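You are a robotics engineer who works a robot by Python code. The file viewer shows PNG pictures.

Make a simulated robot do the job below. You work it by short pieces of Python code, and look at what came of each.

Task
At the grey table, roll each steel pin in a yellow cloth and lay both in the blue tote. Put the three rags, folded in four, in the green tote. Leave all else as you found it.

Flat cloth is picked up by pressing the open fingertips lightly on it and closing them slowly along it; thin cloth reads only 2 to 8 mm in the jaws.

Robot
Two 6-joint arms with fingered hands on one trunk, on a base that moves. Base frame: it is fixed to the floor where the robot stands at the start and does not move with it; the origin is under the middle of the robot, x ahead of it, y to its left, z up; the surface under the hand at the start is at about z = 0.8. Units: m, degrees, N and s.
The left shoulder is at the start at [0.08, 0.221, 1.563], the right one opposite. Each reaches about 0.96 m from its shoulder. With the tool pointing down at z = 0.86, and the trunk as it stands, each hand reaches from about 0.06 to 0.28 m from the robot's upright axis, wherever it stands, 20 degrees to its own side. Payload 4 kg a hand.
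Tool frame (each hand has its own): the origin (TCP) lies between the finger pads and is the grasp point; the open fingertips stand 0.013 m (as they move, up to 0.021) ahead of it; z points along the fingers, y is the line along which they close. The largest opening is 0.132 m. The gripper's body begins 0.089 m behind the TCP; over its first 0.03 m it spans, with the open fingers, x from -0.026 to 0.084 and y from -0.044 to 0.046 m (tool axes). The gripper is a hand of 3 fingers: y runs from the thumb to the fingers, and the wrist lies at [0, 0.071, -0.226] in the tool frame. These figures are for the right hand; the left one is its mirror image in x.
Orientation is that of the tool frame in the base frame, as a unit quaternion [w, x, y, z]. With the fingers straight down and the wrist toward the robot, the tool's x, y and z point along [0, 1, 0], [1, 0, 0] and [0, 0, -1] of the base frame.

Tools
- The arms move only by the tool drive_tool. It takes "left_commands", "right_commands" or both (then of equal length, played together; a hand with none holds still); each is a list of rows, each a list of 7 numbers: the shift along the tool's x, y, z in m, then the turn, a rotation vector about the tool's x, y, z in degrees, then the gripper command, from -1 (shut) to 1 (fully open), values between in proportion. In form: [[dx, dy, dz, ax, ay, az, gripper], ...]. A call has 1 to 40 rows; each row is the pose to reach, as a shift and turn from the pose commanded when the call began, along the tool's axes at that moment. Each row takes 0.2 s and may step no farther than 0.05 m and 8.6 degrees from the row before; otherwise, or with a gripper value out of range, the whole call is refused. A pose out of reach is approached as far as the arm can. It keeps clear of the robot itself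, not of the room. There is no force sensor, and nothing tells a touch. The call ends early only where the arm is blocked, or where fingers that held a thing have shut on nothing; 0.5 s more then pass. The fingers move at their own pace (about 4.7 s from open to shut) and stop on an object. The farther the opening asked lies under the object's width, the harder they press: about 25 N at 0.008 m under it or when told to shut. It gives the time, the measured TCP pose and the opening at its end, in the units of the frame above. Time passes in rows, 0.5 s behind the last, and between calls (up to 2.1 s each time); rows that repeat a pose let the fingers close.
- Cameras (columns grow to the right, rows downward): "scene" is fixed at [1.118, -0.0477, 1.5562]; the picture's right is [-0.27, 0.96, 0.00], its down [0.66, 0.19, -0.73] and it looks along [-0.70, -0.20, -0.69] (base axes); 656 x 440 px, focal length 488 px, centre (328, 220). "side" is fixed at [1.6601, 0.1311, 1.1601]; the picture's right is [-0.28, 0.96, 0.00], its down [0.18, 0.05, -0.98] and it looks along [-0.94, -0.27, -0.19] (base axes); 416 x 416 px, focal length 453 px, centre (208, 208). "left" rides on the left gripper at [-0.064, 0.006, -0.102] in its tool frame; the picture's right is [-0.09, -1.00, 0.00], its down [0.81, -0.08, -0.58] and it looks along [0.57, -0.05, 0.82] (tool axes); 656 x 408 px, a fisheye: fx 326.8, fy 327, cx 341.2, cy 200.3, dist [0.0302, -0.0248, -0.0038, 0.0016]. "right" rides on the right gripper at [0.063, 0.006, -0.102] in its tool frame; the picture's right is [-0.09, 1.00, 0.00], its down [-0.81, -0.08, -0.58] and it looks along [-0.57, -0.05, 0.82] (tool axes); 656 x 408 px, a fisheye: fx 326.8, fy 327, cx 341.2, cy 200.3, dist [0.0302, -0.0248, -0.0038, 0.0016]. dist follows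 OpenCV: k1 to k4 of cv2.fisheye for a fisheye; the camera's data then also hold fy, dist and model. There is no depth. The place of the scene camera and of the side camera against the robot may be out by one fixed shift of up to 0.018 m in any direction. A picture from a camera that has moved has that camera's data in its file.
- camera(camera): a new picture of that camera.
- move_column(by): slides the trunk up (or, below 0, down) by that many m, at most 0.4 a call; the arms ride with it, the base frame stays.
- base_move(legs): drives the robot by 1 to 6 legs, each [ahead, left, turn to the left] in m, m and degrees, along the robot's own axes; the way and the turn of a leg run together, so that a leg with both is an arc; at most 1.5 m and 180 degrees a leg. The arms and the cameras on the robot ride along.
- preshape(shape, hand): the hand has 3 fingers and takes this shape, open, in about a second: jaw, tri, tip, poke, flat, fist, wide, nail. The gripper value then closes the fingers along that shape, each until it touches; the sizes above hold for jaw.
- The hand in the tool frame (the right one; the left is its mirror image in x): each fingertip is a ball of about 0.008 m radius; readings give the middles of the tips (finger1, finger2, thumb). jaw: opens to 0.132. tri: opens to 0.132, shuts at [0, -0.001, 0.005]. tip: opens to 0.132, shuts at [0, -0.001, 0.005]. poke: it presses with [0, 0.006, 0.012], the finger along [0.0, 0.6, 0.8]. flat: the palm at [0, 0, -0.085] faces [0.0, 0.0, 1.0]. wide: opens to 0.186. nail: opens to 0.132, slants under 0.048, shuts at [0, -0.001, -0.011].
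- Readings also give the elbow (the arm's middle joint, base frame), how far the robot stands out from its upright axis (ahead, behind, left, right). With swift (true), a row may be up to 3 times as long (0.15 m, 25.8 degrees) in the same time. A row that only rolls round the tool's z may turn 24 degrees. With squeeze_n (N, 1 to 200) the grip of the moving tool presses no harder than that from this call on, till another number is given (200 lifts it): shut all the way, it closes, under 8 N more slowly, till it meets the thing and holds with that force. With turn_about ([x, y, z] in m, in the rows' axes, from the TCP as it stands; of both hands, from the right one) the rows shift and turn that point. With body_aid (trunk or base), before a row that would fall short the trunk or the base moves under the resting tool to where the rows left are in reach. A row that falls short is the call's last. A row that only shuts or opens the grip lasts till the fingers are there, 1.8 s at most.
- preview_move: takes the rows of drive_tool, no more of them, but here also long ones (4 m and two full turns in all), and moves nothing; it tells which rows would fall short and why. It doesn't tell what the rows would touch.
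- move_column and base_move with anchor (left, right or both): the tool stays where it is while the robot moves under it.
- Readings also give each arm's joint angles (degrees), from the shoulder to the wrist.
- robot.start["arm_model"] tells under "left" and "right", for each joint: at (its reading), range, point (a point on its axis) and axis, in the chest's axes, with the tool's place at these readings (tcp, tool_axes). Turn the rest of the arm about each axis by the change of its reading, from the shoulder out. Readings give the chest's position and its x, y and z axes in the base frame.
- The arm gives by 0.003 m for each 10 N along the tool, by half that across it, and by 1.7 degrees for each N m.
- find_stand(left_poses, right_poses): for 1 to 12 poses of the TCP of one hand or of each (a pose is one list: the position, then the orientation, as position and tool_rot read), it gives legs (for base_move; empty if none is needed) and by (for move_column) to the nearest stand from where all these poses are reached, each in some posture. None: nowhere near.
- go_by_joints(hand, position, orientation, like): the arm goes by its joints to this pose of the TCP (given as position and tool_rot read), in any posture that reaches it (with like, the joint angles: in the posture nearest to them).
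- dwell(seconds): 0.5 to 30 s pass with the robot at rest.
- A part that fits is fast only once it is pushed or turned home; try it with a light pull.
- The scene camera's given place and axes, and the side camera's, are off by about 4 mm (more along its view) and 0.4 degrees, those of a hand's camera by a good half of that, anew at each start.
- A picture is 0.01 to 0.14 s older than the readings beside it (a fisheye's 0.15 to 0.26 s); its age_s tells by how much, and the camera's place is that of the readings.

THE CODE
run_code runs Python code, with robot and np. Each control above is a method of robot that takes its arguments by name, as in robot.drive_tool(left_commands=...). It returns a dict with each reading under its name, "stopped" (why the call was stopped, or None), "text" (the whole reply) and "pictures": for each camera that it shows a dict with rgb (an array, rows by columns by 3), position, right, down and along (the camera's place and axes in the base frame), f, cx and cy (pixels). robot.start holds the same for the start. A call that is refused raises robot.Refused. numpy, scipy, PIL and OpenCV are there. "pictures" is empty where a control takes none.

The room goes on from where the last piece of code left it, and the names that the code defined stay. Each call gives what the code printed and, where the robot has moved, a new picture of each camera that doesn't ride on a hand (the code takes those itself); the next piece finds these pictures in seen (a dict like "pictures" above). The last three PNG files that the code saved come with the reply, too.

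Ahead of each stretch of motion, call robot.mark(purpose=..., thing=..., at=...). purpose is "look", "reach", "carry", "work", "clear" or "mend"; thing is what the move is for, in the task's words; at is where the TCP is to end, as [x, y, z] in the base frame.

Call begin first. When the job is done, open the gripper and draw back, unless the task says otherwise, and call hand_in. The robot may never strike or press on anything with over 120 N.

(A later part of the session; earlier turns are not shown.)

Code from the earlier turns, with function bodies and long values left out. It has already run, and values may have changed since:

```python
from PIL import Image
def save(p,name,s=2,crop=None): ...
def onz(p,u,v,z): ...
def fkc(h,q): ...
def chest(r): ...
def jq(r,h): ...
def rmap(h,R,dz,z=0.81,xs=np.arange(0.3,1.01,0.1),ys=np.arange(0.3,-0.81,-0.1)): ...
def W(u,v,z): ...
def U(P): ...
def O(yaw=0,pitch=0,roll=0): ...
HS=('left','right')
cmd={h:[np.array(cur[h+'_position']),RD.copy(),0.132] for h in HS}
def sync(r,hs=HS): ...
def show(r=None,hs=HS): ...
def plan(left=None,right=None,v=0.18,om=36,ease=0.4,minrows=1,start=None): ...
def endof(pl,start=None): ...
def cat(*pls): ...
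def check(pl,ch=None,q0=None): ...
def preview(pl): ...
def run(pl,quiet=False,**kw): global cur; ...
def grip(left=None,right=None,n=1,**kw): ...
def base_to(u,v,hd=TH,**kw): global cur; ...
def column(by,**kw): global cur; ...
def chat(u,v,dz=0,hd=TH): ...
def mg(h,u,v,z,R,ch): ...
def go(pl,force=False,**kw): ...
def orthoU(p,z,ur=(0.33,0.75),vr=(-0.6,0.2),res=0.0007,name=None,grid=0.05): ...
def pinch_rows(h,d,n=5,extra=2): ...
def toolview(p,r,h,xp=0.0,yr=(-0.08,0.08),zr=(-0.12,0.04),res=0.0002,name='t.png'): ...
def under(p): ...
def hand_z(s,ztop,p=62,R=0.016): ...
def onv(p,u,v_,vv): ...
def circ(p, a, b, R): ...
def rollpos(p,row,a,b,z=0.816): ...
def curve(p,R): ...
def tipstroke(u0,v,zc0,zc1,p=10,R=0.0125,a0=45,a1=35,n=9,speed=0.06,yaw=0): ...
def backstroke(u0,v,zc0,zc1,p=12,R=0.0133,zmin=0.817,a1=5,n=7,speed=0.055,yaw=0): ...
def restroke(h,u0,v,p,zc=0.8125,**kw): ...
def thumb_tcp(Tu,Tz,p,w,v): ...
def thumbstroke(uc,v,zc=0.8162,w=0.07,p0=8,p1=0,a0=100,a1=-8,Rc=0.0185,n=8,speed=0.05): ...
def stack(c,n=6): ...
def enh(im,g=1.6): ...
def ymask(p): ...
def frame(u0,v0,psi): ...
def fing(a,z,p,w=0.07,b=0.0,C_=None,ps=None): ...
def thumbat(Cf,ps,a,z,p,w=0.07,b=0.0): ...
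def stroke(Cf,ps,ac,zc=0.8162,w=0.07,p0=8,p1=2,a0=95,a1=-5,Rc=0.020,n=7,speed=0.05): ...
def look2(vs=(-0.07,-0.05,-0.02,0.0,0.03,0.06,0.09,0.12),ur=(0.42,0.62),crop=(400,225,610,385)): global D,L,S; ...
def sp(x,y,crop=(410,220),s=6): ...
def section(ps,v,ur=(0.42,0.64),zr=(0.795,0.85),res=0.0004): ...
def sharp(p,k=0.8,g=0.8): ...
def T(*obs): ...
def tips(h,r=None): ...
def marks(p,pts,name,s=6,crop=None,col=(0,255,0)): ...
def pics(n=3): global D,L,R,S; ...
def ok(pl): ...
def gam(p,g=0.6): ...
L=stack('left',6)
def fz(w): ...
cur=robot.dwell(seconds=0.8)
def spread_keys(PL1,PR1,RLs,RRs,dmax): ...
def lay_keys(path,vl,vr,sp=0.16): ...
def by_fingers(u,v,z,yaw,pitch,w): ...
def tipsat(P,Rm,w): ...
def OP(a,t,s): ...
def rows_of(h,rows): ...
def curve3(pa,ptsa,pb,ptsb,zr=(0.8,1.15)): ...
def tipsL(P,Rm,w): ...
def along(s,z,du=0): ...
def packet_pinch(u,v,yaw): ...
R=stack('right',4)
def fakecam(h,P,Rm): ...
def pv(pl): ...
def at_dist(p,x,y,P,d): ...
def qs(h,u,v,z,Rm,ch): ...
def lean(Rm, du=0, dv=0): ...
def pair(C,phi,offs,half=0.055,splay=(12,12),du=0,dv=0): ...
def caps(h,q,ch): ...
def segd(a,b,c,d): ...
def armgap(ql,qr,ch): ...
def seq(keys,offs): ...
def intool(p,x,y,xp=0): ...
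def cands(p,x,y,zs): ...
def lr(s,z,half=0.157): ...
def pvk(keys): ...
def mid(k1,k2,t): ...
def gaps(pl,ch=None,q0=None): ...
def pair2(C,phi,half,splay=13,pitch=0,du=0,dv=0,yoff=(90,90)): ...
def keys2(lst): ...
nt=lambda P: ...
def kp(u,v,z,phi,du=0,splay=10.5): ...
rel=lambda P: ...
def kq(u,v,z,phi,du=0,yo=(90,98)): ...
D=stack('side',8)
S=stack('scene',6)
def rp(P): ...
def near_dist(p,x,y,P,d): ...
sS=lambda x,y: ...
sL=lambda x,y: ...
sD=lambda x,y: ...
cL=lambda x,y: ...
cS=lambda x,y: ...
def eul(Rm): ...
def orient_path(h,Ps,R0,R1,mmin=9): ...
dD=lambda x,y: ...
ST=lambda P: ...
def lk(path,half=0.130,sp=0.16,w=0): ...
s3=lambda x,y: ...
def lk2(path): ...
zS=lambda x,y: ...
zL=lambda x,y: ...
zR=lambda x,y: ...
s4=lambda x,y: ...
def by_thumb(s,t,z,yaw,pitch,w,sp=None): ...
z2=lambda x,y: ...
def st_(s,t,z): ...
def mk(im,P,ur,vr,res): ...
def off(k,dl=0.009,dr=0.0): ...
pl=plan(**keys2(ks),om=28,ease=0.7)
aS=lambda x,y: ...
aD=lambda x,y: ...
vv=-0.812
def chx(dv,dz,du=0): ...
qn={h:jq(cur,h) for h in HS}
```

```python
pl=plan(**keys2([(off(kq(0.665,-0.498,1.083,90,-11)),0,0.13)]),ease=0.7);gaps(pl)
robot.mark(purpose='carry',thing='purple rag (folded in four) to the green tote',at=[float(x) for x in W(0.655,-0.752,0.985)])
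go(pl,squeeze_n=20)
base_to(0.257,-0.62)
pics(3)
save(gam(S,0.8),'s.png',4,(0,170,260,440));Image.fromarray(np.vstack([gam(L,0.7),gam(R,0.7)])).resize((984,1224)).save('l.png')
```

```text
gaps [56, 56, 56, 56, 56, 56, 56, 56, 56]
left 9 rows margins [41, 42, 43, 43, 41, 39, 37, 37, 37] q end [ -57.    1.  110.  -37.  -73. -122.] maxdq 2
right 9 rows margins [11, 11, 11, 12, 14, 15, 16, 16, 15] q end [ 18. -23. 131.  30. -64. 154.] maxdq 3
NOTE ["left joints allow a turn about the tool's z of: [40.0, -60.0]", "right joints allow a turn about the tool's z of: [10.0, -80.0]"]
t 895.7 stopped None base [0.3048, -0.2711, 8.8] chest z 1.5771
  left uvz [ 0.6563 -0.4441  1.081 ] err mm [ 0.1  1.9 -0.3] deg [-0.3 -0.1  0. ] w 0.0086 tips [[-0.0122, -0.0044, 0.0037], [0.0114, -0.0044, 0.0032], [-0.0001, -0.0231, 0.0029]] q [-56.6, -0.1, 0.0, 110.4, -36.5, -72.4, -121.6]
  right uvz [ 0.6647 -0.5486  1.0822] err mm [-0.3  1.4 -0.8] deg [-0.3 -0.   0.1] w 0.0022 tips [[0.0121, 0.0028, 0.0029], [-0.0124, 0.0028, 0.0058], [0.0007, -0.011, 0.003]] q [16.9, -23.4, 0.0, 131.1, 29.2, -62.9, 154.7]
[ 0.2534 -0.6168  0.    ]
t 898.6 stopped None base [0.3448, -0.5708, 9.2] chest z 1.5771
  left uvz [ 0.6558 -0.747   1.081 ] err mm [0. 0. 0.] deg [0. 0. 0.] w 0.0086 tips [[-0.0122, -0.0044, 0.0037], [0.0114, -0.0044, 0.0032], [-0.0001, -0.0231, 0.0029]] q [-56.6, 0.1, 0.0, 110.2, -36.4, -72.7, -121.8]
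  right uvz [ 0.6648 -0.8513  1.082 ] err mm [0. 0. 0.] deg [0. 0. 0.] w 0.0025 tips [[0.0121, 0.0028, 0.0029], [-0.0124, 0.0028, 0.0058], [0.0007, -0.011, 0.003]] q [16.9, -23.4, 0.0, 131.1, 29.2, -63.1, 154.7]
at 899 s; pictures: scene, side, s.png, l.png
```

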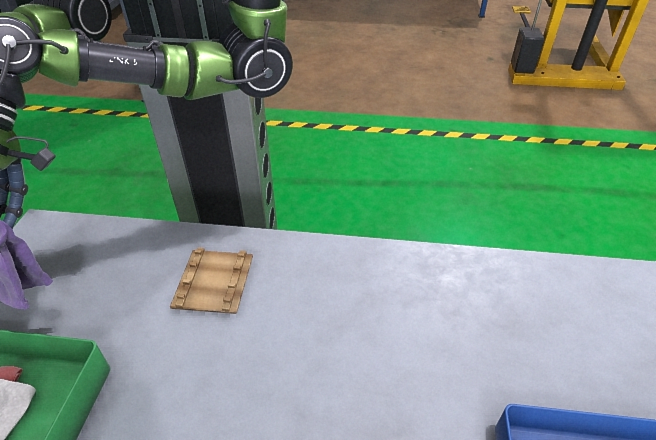

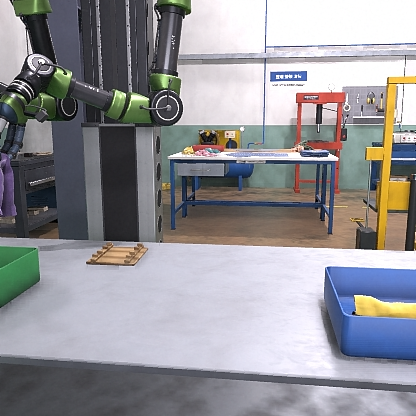

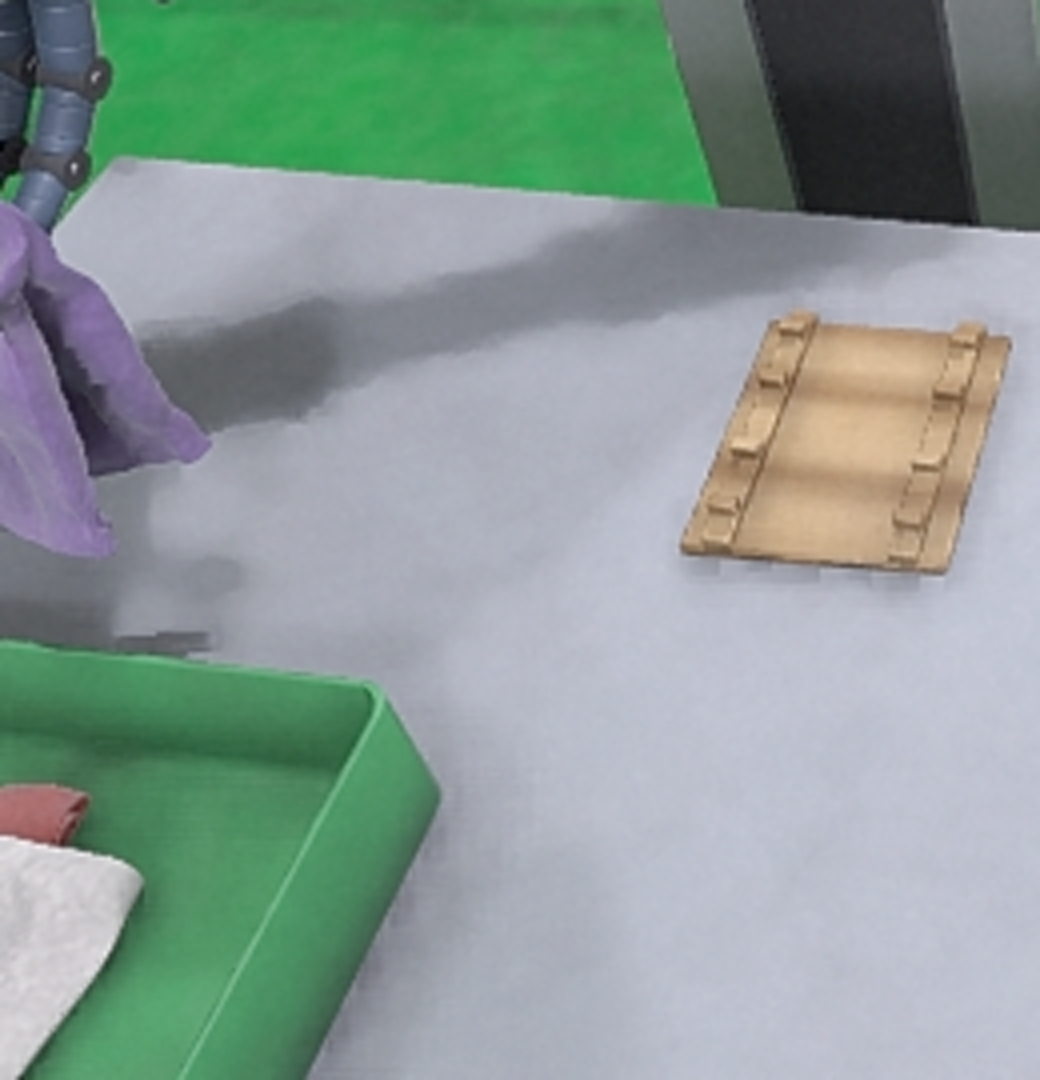

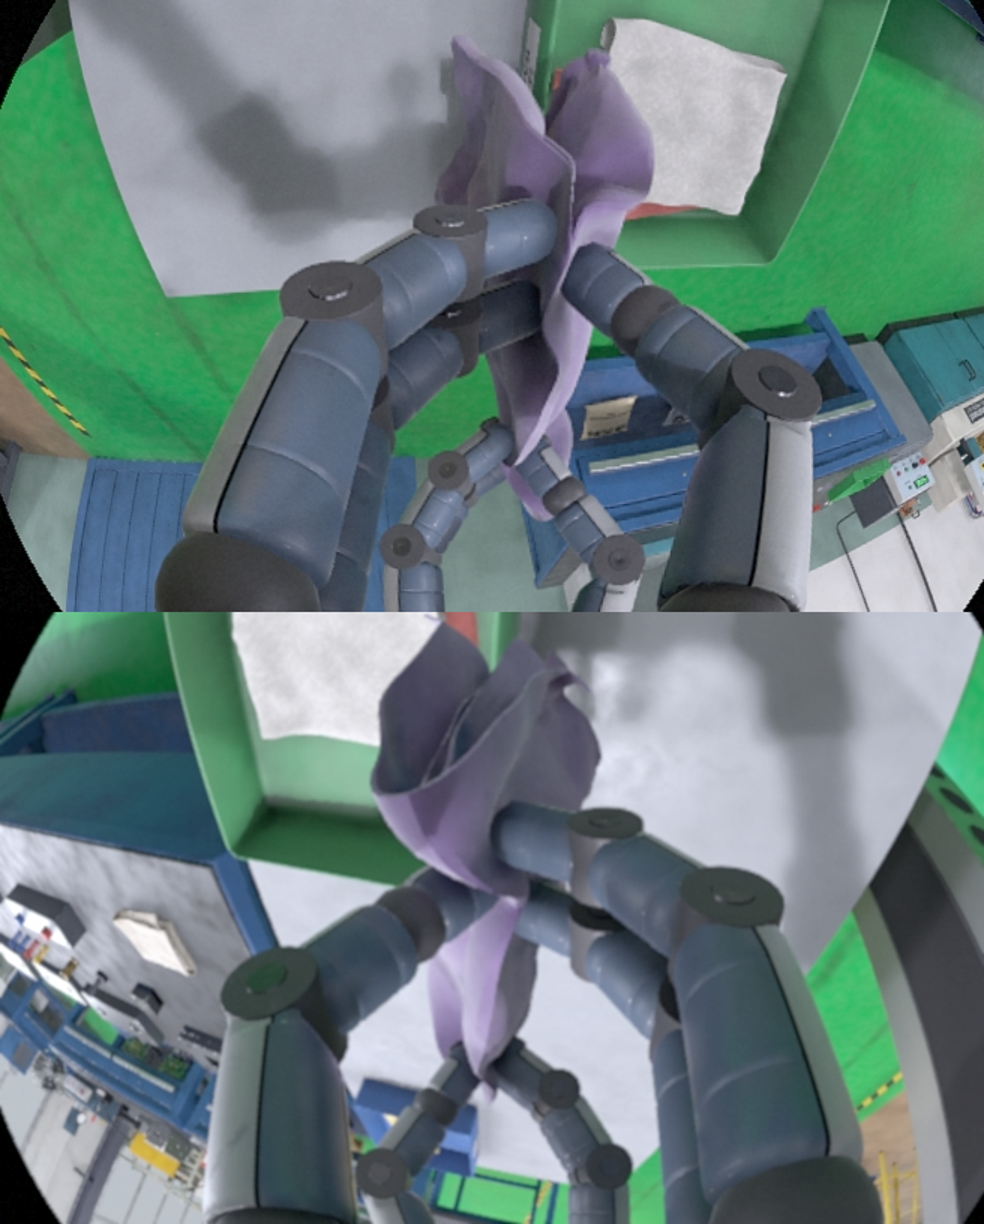

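```python
print('far L end',T((L,597/1.5,55/1.5),(S,112/4-0.38,170+552/4-0.38)))
print('near L end',T((L,457/1.5,38/1.5),(S,210/4-0.38,170+445/4-0.38)))
print('white corners',[U(onz(L,x/1.5,y/1.5,0.828)).round(3) for x,y in [(610,20),(786,72),(738,213),(700,207)]],U(onz(R,262/1.5,126/1.5,0.828)).round(3))
print('rim',[U(onz(L,x/1.5,y/1.5,0.876)).round(3) for x,y in [(543,0),(535,80),(888,0),(775,263),(640,267)]],[U(onz(R,x/1.5,y/1.5,0.876)).round(3) for x,y in [(232,240),(165,0),(500,5),(380,270)]])
qn={h:jq(cur,h) for h in HS};vv=-0.811
def lay_ks(dz): return [(off(kq(0.648,vv+0.006,0.985,90,-9)),0,0.08),(off(kq(0.665,vv+0.003,0.962,90,-8)),0,0.08),(off(kq(0.73,vv,0.953,90,-6)),0,0.1),(off(kq(0.79,vv,0.94,90,-3)),0,0.1),(off(kq(0.843,vv,0.92,90,-3)),0,0.08),(off(kq(0.882,vv,0.892,90,-3)),0,0.07),(off(kq(0.903,vv,0.860,90,-4)),0,0.06)]
for dz in (-0.08,-0.087,-0.095):
    c2=chx(0,dz);st={h:[cmd[h][0]+W(0,0,dz),cmd[h][1],0] for h in HS}
    ks=lay_ks(dz)+[(off(kq(0.915,vv,0.86,90,-5)),0,0.06),(off(kq(0.936,vv,0.878,90,-8)),0,0.06)]
    p2=plan(**keys2(ks),start=st,ease=0.6);print(dz);check(p2,c2,qn)
```

```text
[ 0.7154 -0.7266  0.9562] [0.0015 0.0015]
far L end [ 0.71536246 -0.72659351  0.9562    ]
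[ 0.6532 -0.7258  0.9444] [0.0009 0.0009]
near L end [ 0.65315661 -0.72576717  0.9444    ]
white corners [array([ 0.772, -0.738,  0.828]), array([ 0.945, -0.754,  0.828]), array([ 0.955, -0.911,  0.828]), array([ 0.904, -0.904,  0.828])] [ 0.948 -0.748  0.828]
rim [array([ 0.709, -0.72 ,  0.876]), array([ 0.71 , -0.772,  0.876]), array([ 0.987, -0.653,  0.876]), array([ 0.988, -0.938,  0.876]), array([ 0.828, -0.937,  0.876])] [array([ 0.985, -0.643,  0.876]), array([ 0.987, -0.89 ,  0.876]), array([ 0.715, -0.871,  0.876]), array([ 0.816, -0.638,  0.876])]
-0.08
left 27 rows margins [37, 37, 38, 41, 44, 46, 48, 47, 45, 44, 42, 41, 41, 41, 40, 41, 41, 42, 43, 42, 36, 30, 23, 18, 20, 22, 23] q end [ -34.   43.   25.  -39.  -27. -115.] maxdq 7
right 27 rows margins [16, 16, 17, 19, 20, 18, 16, 15, 14, 12, 12, 11, 11, 11, 12, 12, 13, 14, 15, 16, 18, 19, 20, 21, 21, 21, 21] q end [  9.  20.  64.  31. -41. 151.] maxdq 4
-0.087
left 26 rows margins [36, 37, 38, 41, 43, 46, 47, 46, 44, 42, 41, 40, 40, 40, 40, 40, 41, 42, 43, 39, 34, 28, 25, 25, 27, 28] q end [ -34.   41.   30.  -36.  -30. -118.] maxdq 6
right 26 rows margins [15, 15, 16, 19, 18, 17, 15, 14, 12, 11, 11, 11, 11, 11, 12, 12, 13, 14, 15, 17, 18, 19, 20, 20, 20, 20] q end [  9.  20.  65.  30. -43. 152.] maxdq 4
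-0.095
left 26 rows margins [36, 36, 37, 40, 43, 45, 46, 45, 43, 42, 40, 40, 39, 39, 39, 40, 40, 41, 42, 42, 37, 32, 29, 30, 31, 32] q end [ -34.   40.   34.  -33.  -32. -121.] maxdq 5
right 26 rows margins [15, 15, 15, 18, 17, 16, 14, 13, 12, 11, 10, 10, 10, 11, 11, 12, 12, 13, 14, 16, 17, 18, 19, 19, 19, 19] q end [  9.  20.  67.  29. -44. 153.] maxdq 4
at 899 s; pictures: none, as the robot has not moved
```

```python
robot.mark(purpose='carry',thing='purple rag (folded in four) into the green tote',at=[float(x) for x in W(0.895,-0.759,0.86)])
column(-0.08)
ks=[(off(kq(0.646,vv+0.008,0.994,90,-9)),0,0.07),(off(kq(0.648,vv+0.005,0.968,90,-8)),0,0.07),(off(kq(0.68,vv+0.002,0.956,90,-7)),0,0.09),(off(kq(0.73,vv,0.951,90,-6)),0,0.1),(off(kq(0.79,vv,0.939,90,-4)),0,0.1),(off(kq(0.843,vv,0.92,90,-4)),0,0.08),(off(kq(0.881,vv,0.893,90,-4)),0,0.07),(off(kq(0.902,vv,0.861,90,-5)),0,0.06)]
pl=plan(**keys2(ks),ease=0.6);gaps(pl)
go(pl,squeeze_n=20)
pics(4)
save(gam(S,0.8),'s.png',5,(0,270,180,440));save(gam(L,0.75),'l.png',2);save(gam(R,0.75),'r.png',2)
```

```text
t 900.5 stopped None base [0.3448, -0.5706, 9.3] chest z 1.497
  left uvz [ 0.6556 -0.7459  1.0015] err mm [0. 0. 0.] deg [0. 0. 0.] w 0.0086 tips [[-0.0122, -0.0044, 0.0037], [0.0114, -0.0044, 0.0032], [-0.0001, -0.0231, 0.0029]] q [-56.7, 0.2, 0.0, 110.3, -36.5, -72.8, -121.8]
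  right uvz [ 0.6648 -0.8499  1.0028] err mm [0. 0. 0.] deg [0. 0. 0.] w 0.0025 tips [[0.0121, 0.0028, 0.0029], [-0.0124, 0.0028, 0.0058], [0.0007, -0.011, 0.003]] q [16.9, -23.3, 0.0, 131.2, 29.2, -63.1, 154.8]
gaps [55, 56, 56, 56, 56, 56, 56, 56, 56, 56, 56, 56, 56, 56, 56, 56, 56, 56, 56, 56, 56, 56, 56, 56]
left 24 rows margins [36, 36, 37, 39, 41, 44, 47, 48, 47, 46, 44, 43, 42, 42, 41, 41, 42, 42, 43, 44, 41, 36, 32, 31] q end [ -35.   37.   34.  -33.  -32. -120.] maxdq 5
right 24 rows margins [15, 15, 15, 17, 20, 20, 18, 17, 15, 14, 13, 12, 12, 12, 12, 13, 13, 14, 15, 16, 17, 19, 19, 20] q end [ 10.  17.  67.  29. -44. 152.] maxdq 4
right hand would fall short: row 2, 3, 4, 5, 6 (row 2: the arm would meet the robot's body; short by 0.012 m and 1.0 degrees; another posture of the arm reaches the last pose; with body_aid the robot looks for a place from which the rows are in reach)
left fingertips at the last pose, as now bent (base frame): [[1.002, -0.603, 0.854], [1.006, -0.626, 0.86], [1.022, -0.611, 0.859]]
right fingertips at the last pose, as now bent (base frame): [[1.025, -0.727, 0.854], [1.017, -0.704, 0.856], [1.034, -0.712, 0.859]]
Traceback (most recent call last):
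  File "code410", line 5, in <module>
    go(pl,squeeze_n=20)
    ~~^^^^^^^^^^^^^^^^^
  File "code13", line 6, in go
    print(pv);raise RuntimeError('preview')
              ^^^^^^^^^^^^^^^^^^^^^^^^^^^^^
RuntimeError: preview
at 901 s; pictures: scene, side
```

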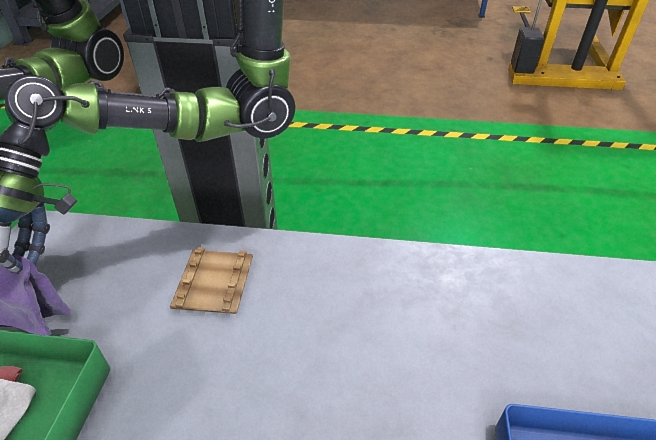

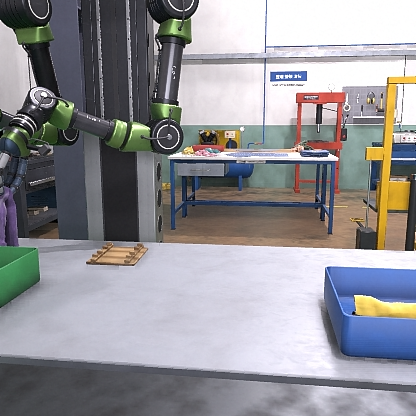

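```python
ks=[(off(kq(0.652,vv+0.008,0.994,90,-4)),0,0.07),(off(kq(0.654,vv+0.005,0.968,90,-2)),0,0.07),(off(kq(0.685,vv+0.002,0.956,90,-2)),0,0.09),(off(kq(0.73,vv,0.951,90,-3)),0,0.1),(off(kq(0.79,vv,0.939,90,-3)),0,0.1),(off(kq(0.843,vv,0.92,90,-4)),0,0.08),(off(kq(0.881,vv,0.893,90,-4)),0,0.07),(off(kq(0.902,vv,0.861,90,-5)),0,0.06)]
pl=plan(**keys2(ks),ease=0.6,om=25);gaps(pl)
robot.mark(purpose='carry',thing='purple rag (folded in four) into the green tote',at=[float(x) for x in pl['left'][-1][0]])
go(pl,squeeze_n=20)
pics(4)
save(gam(S,0.8),'s.png',5,(0,270,180,440));save(gam(L,0.75),'l.png',2);save(gam(R,0.75),'r.png',2)
```

```text
gaps [56, 56, 56, 56, 56, 56, 56, 56, 56, 56, 56, 56, 56, 56, 56, 56, 56, 56, 56, 56, 56, 56, 56, 56]
left 24 rows margins [37, 37, 37, 39, 40, 42, 44, 46, 45, 44, 43, 42, 41, 41, 41, 41, 42, 42, 43, 45, 41, 36, 32, 31] q end [ -35.   37.   34.  -33.  -32. -120.] maxdq 5
right 24 rows margins [15, 16, 14, 14, 15, 14, 14, 13, 13, 12, 12, 12, 12, 12, 12, 13, 13, 14, 15, 16, 17, 19, 19, 20] q end [ 10.  17.  67.  29. -44. 152.] maxdq 4
NOTE ["left joints allow a turn about the tool's z of: [20.0, -20.0]", "right joints allow a turn about the tool's z of: [10.0, -100.0]"]
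t 905.9 stopped None base [0.3448, -0.5706, 9.3] chest z 1.497
  left uvz [ 0.8938 -0.7597  0.8594] err mm [ 0.8 -0.7 -0.8] deg [ 0.1  0.1 -0.4] w 0.0086 tips [[-0.0122, -0.0044, 0.0037], [0.012, -0.0042, 0.0027], [-0.0001, -0.0231, 0.0029]] q [-35.1, 36.5, 0.0, 35.4, -31.9, -32.4, -121.1]
  right uvz [ 0.9023 -0.8632  0.8604] err mm [ 0.3 -0.2 -0.6] deg [0.2 0.  0. ] w 0.0025 tips [[0.0121, 0.0028, 0.0029], [-0.0124, 0.0028, 0.0058], [0.0007, -0.011, 0.003]] q [9.8, 16.2, 0.0, 68.0, 29.3, -44.1, 152.0]
at 906 s; pictures: scene, side, s.png, l.png, r.png
```

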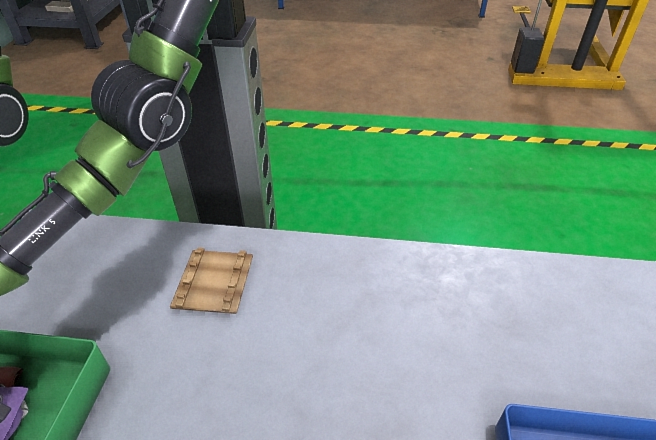

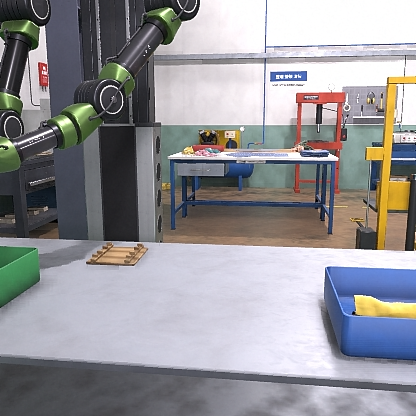

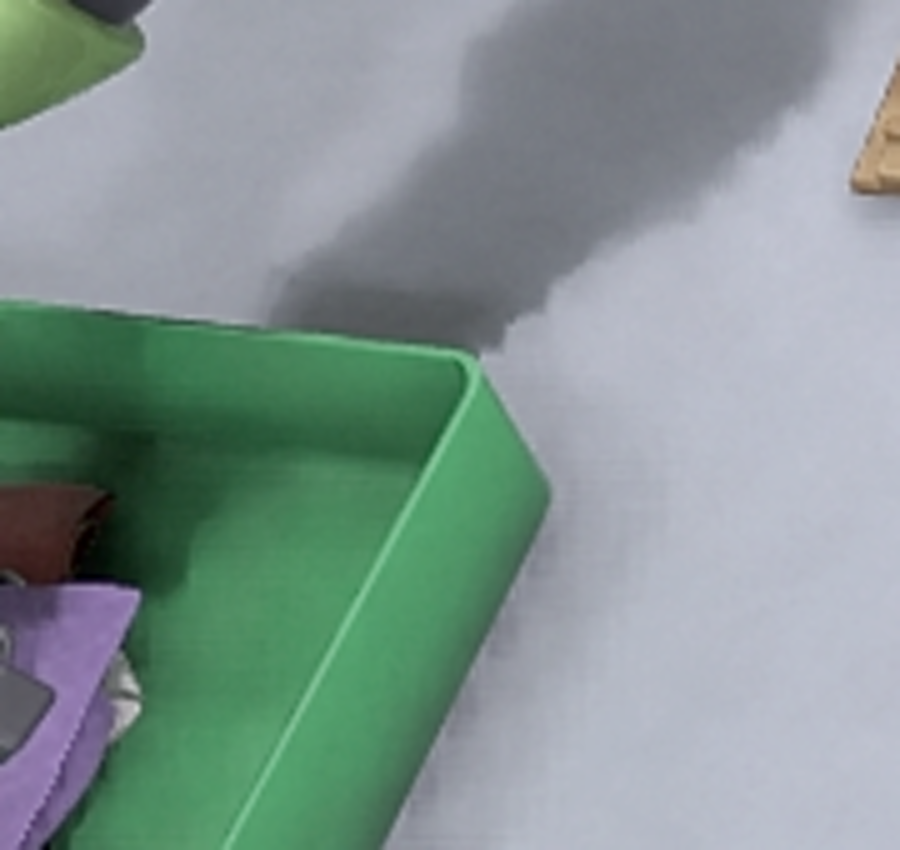

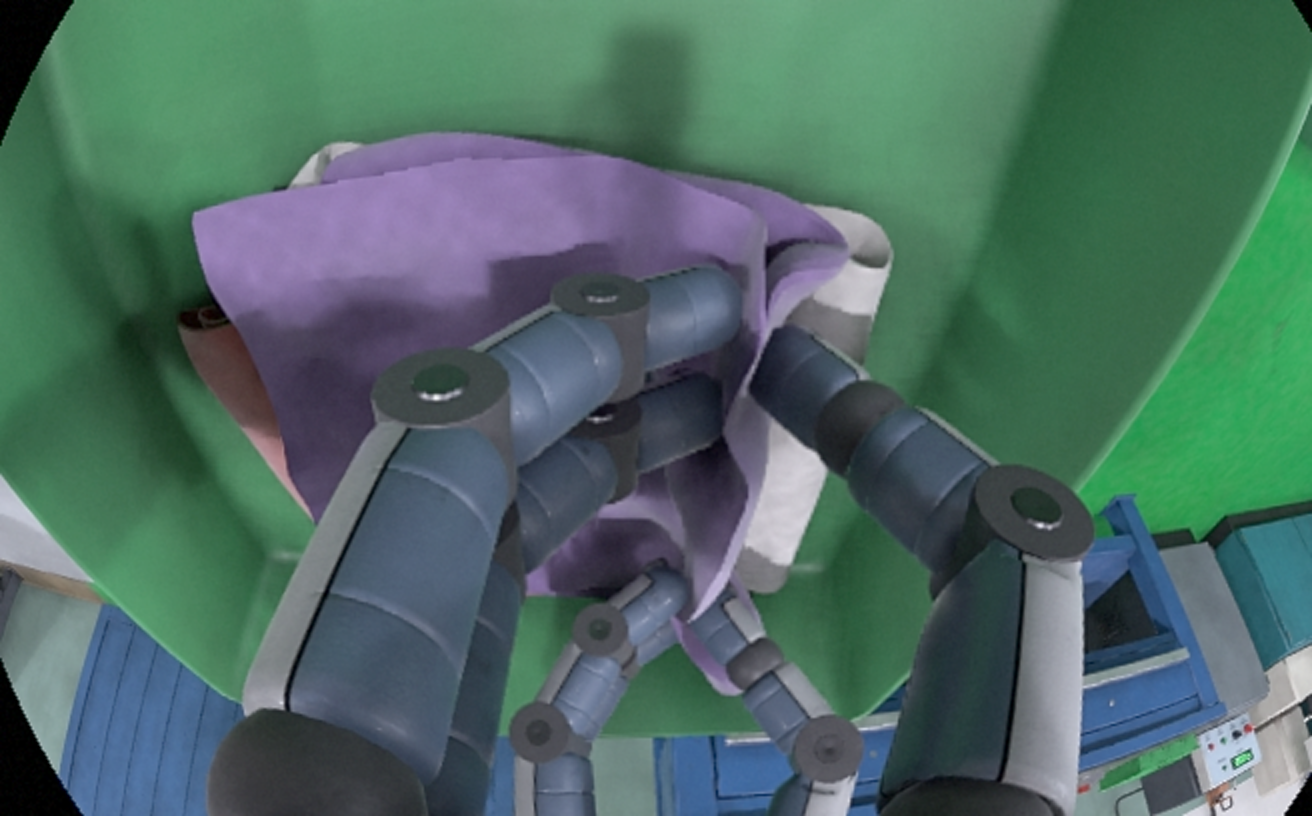

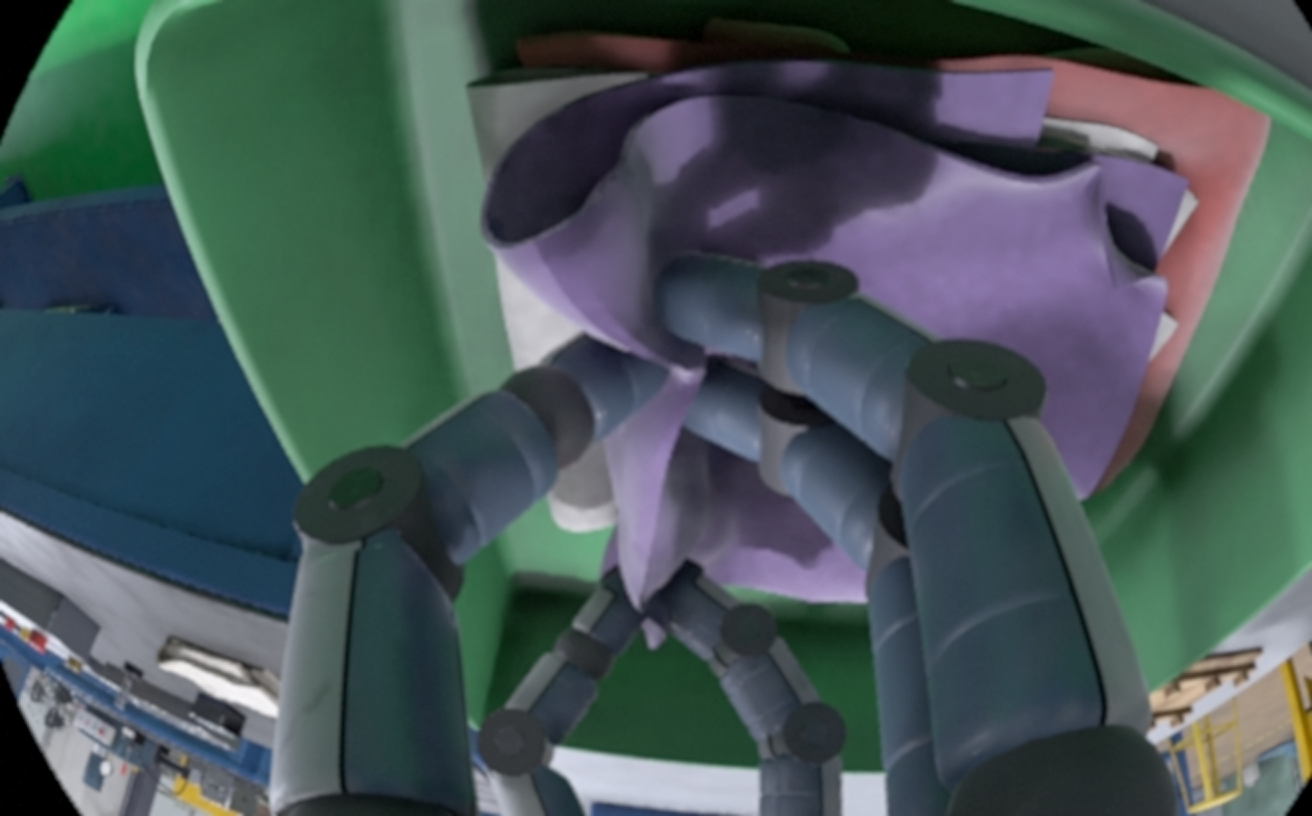

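```python
pics(8)
eS=lambda x,y:(x/5-0.4,270+y/5-0.4)
print('purple top near-left',end=' ');T((S,*eS(140,592)),(L,*sL(195,213)))
print('white near-left',end=' ');T((S,*eS(140,700)),(L,*sL(330,145)))
print('red near-left',end=' ');T((S,*eS(112,495)),(L,*sL(180,322)))
for nm,p,z in [('white farL',(888,250),0.82),('white farL',(840,207),0.815),('purple low',(325,178),0.825),('purple low',(440,132),0.825),('white farR',(785,590),0.825)]: print(nm,U(onz(L,*sL(*p),z)).round(3))
for nm,p,z in [('white farR',(470,85),0.825),('purple low corner',(1052,70),0.832),('purple top corner',(1188,180),0.84),('white c',(1197,202),0.828),('white c2',(1160,150),0.825),('white c3',(1177,322),0.828),('red',(1268,120),0.818),('red far',(520,45),0.812),('purple fold',(485,215),0.86)]: print(nm,U(onz(R,*sL(*p),z)).round(3))
save(gam(S,0.6),'s.png',14,(0,355,60,440));save(gam(L,0.6),'l.png',6,(80,50,280,190));save(gam(R,0.55),'r.png',4,(330,0,656,200))
```

```text
purple top near-left [ 0.7822 -0.7427  0.8272] [0.0012 0.0012]
white near-left [ 0.8068 -0.7412  0.8   ] [0.0023 0.0023]
red near-left [ 0.7358 -0.7959  0.7974] [0.0008 0.0008]
white farL [ 0.946 -0.755  0.82 ]
white farL [ 0.933 -0.748  0.815]
purple low [ 0.819 -0.737  0.825]
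purple low [ 0.846 -0.728  0.825]
white farR [ 0.952 -0.914  0.825]
white farR [ 0.951 -0.902  0.825]
purple low corner [ 0.84  -0.92   0.832]
purple top corner [ 0.807 -0.909  0.84 ]
white c [ 0.791 -0.901  0.828]
white c2 [ 0.805 -0.909  0.825]
white c3 [ 0.779 -0.868  0.828]
red [ 0.771 -0.925  0.818]
red far [ 0.944 -0.907  0.812]
purple fold [ 0.936 -0.892  0.86 ]
at 906 s; pictures: s.png, l.png, r.png
```

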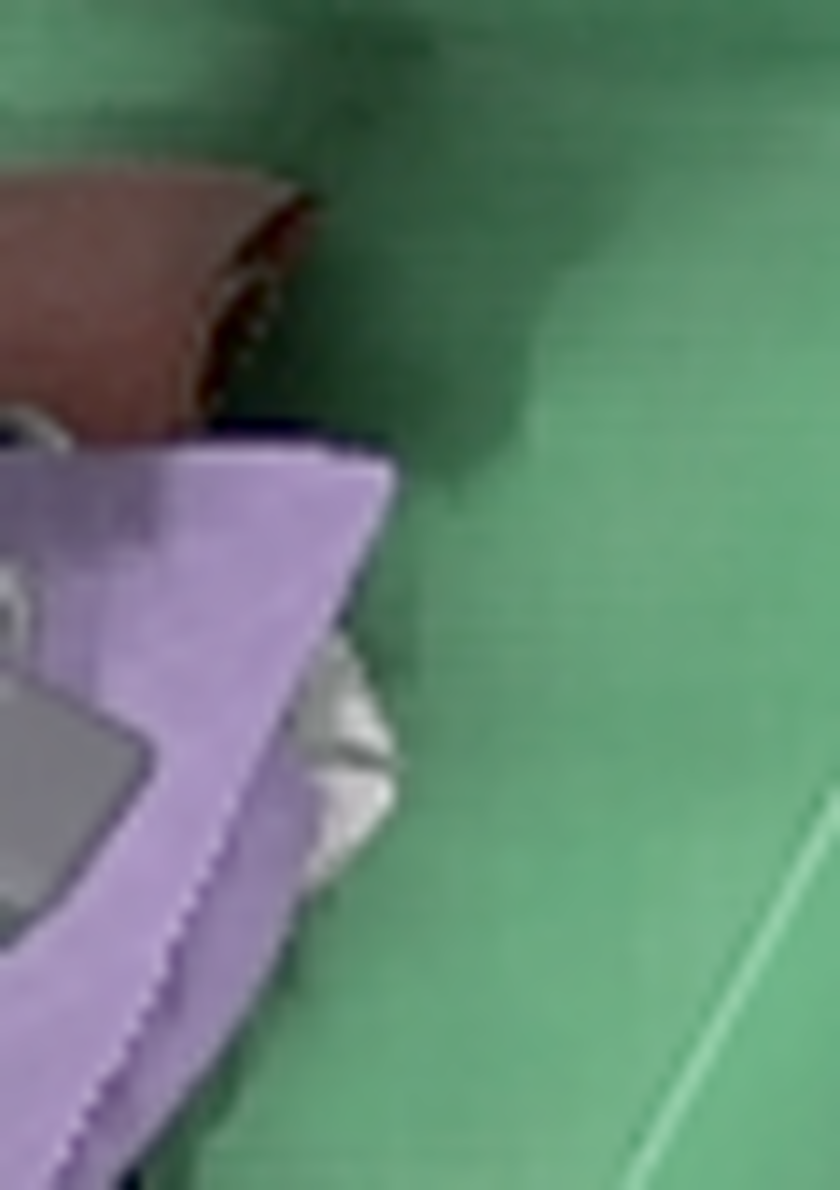

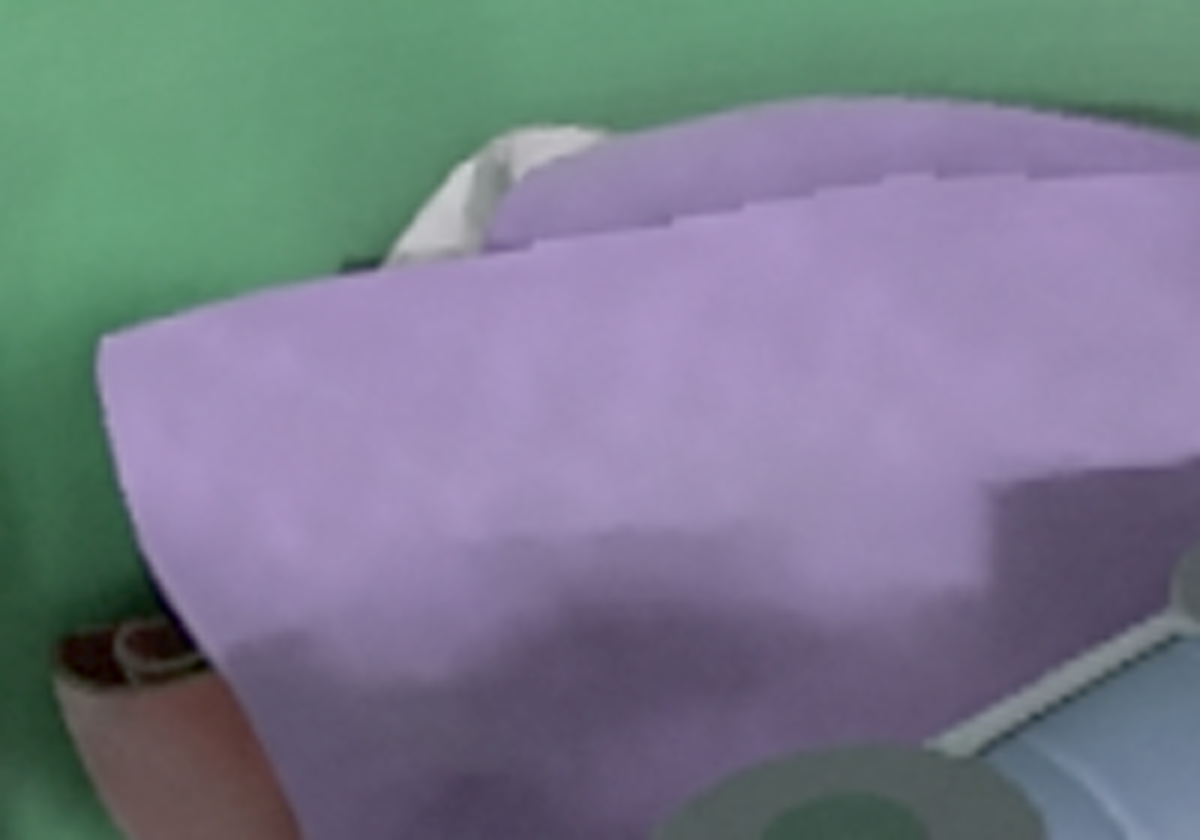

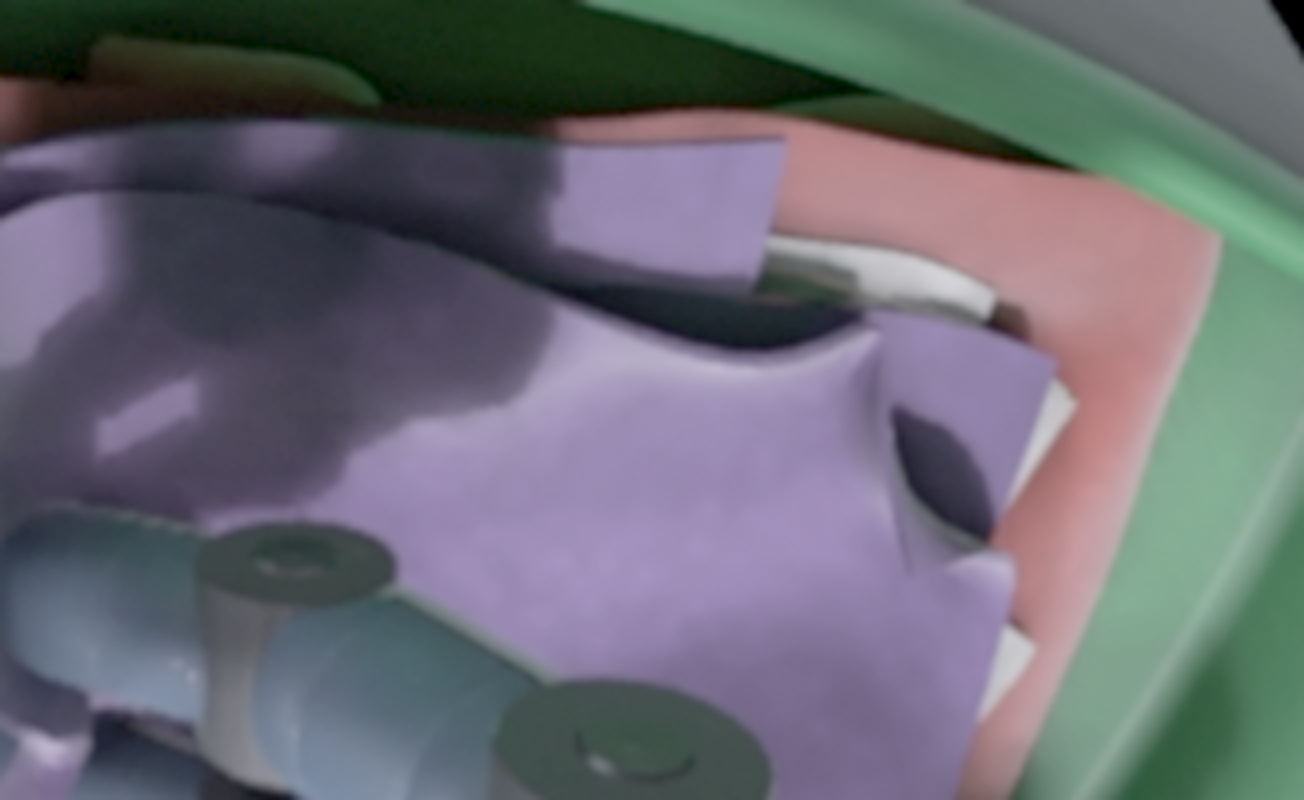

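```python
ks=[(off(kq(0.913,vv,0.858,90,-6)),0,0.035),(kq(0.925,vv,0.860,90,-6),0.024,0.021),(kq(0.941,vv,0.879,90,-8),0.024,0.04),(kq(0.928,vv,0.915,90,-8),0.024,0.08),(kq(0.87,vv,0.965,90,-9),0.07,0.13),(kq(0.80,vv+0.005,1.01,90,-12),0.07,0.13)]
pl=plan(**keys2(ks),ease=0.4,om=25);gaps(pl)
print([(round(float(U(p)[0]),3),round(float(p[2]),3),w) for p,_,w in pl['right']])
robot.mark(purpose='clear',thing='purple rag (let go in the green tote)',at=[float(x) for x in pl['left'][-1][0]])
go(pl,squeeze_n=20)
pics(6)
save(gam(S,0.8),'s.png',5,(0,270,180,440));save(gam(L,0.8),'l.png',2);save(gam(R,0.8),'r.png',2)
```

```text
gaps [56, 56, 56, 56, 57, 58, 59, 60, 60, 60, 59, 56, 56, 56, 56, 56, 56, 56, 56, 56, 56]
[(0.904, 0.86, 0), (0.909, 0.859, 0), (0.914, 0.858, 0.024), (0.917, 0.858, 0.024), (0.919, 0.858, 0.024), (0.921, 0.859, 0.024), (0.923, 0.859, 0.024), (0.925, 0.86, 0.024), (0.931, 0.863, 0.024), (0.937, 0.87, 0.024), (0.941, 0.878, 0.024), (0.939, 0.89, 0.024), (0.933, 0.906, 0.024), (0.924, 0.922, 0.07), (0.906, 0.938, 0.07), (0.883, 0.955, 0.07), (0.862, 0.971, 0.07), (0.842, 0.985, 0.07), (0.821, 0.998, 0.07), (0.805, 1.007, 0.07), (0.8, 1.01, 0.07)]
left 21 rows margins [32, 29, 25, 21, 17, 10, -99, -99, -99, -99, -99, -4, -99, -59, -57, -56, -55, -55, -55, -55, -56] q end [-43.  15.  93. -29. -63. 228.] maxdq 300
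right 21 rows margins [20, 20, 21, 21, 21, 21, 21, 21, 22, 22, 21, 19, 17, 15, 14, 12, 12, 11, 11, 11, 10] q end [ 12.  -3. 114.  25. -64. 161.] maxdq 7
left hand would fall short: row 6, 7, 8, 9, 10, 11 (row 6: the arm is stretched; short by 0.003 m and 0.0 degrees; another posture of the arm reaches the last pose; with body_aid the robot looks for a place from which the rows are in reach)
left fingertips at the last pose, as now bent (base frame): [[0.91, -0.612, 1.005], [0.912, -0.635, 1.01], [0.929, -0.621, 1.012]]
right fingertips at the last pose, as now bent (base frame): [[0.924, -0.737, 1.003], [0.916, -0.715, 1.005], [0.933, -0.722, 1.009]]
Traceback (most recent call last):
  File "code413", line 5, in <module>
    go(pl,squeeze_n=20)
    ~~^^^^^^^^^^^^^^^^^
  File "code13", line 6, in go
    print(pv);raise RuntimeError('preview')
              ^^^^^^^^^^^^^^^^^^^^^^^^^^^^^
RuntimeError: preview
at 906 s; pictures: scene, side
```

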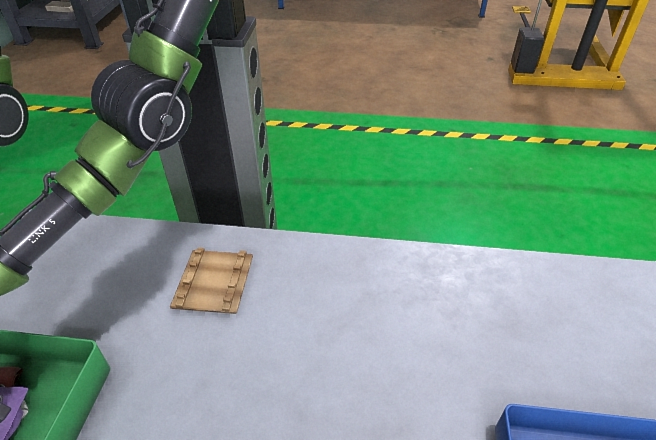

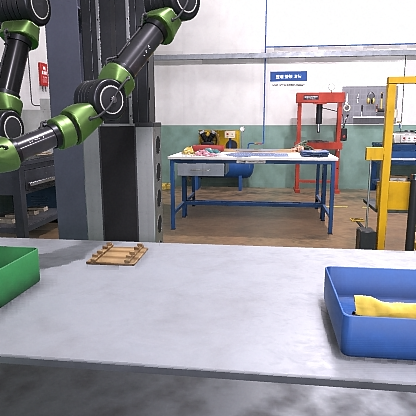

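```python
ks=[(off(kq(0.913,vv,0.858,90,-8)),0,0.035),(kq(0.925,vv,0.861,90,-12),0.024,0.021),(kq(0.941,vv,0.880,90,-15),0.024,0.04),(kq(0.928,vv,0.915,90,-14),0.024,0.08),(kq(0.87,vv,0.965,90,-13),0.07,0.13),(kq(0.80,vv+0.005,1.01,90,-13),0.07,0.13)]
pl=plan(**keys2(ks),ease=0.4,om=25);gaps(pl)
robot.mark(purpose='clear',thing='purple rag (let go in the green tote)',at=[float(x) for x in pl['left'][-1][0]])
go(pl,squeeze_n=20)
pics(6)
save(gam(S,0.8),'s.png',5,(0,270,180,440));save(gam(L,0.8),'l.png',2);save(gam(R,0.8),'r.png',2)
```

```text
gaps [56, 56, 56, 56, 56, 56, 56, 56, 56, 56, 56, 56, 56, 56, 56, 56, 56, 56, 56, 56, 56]
left 21 rows margins [32, 30, 28, 26, 25, 24, 23, 21, 20, 21, 25, 33, 41, 49, 45, 43, 42, 41, 40, 40, 40] q end [ -43.   15.   93.  -30.  -62. -131.] maxdq 9
right 21 rows margins [20, 22, 23, 24, 25, 26, 26, 27, 28, 28, 28, 26, 23, 20, 17, 15, 14, 13, 12, 11, 11] q end [ 13.  -3. 115.  26. -63. 160.] maxdq 7
NOTE ["left joints allow a turn about the tool's z of: [30.0, -90.0]", "right joints allow a turn about the tool's z of: [0.0, -90.0]"]
t 910.7 stopped None base [0.3448, -0.5706, 9.3] chest z 1.497
  left uvz [ 0.8008 -0.7546  1.0094] err mm [ 0.8 -0.6 -0.6] deg [-0.2 -0.2  0. ] w 0.0698 tips [[-0.0124, 0.0427, 0.0054], [0.0122, 0.0438, 0.0059], [-0.0002, -0.0444, 0.0041]] q [-43.3, 14.4, 0.0, 93.2, -30.1, -61.6, -131.1]
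  right uvz [ 0.8001 -0.8587  1.009 ] err mm [ 0.1 -0.7 -1. ] deg [ 0.  -0.1 -0.1] w 0.0706 tips [[0.0113, 0.0429, 0.0046], [-0.0123, 0.0427, 0.0065], [0.0001, -0.0442, 0.005]] q [12.5, -3.4, 0.0, 114.6, 26.0, -62.1, 160.2]
at 911 s; pictures: scene, side, s.png, l.png, r.png
```

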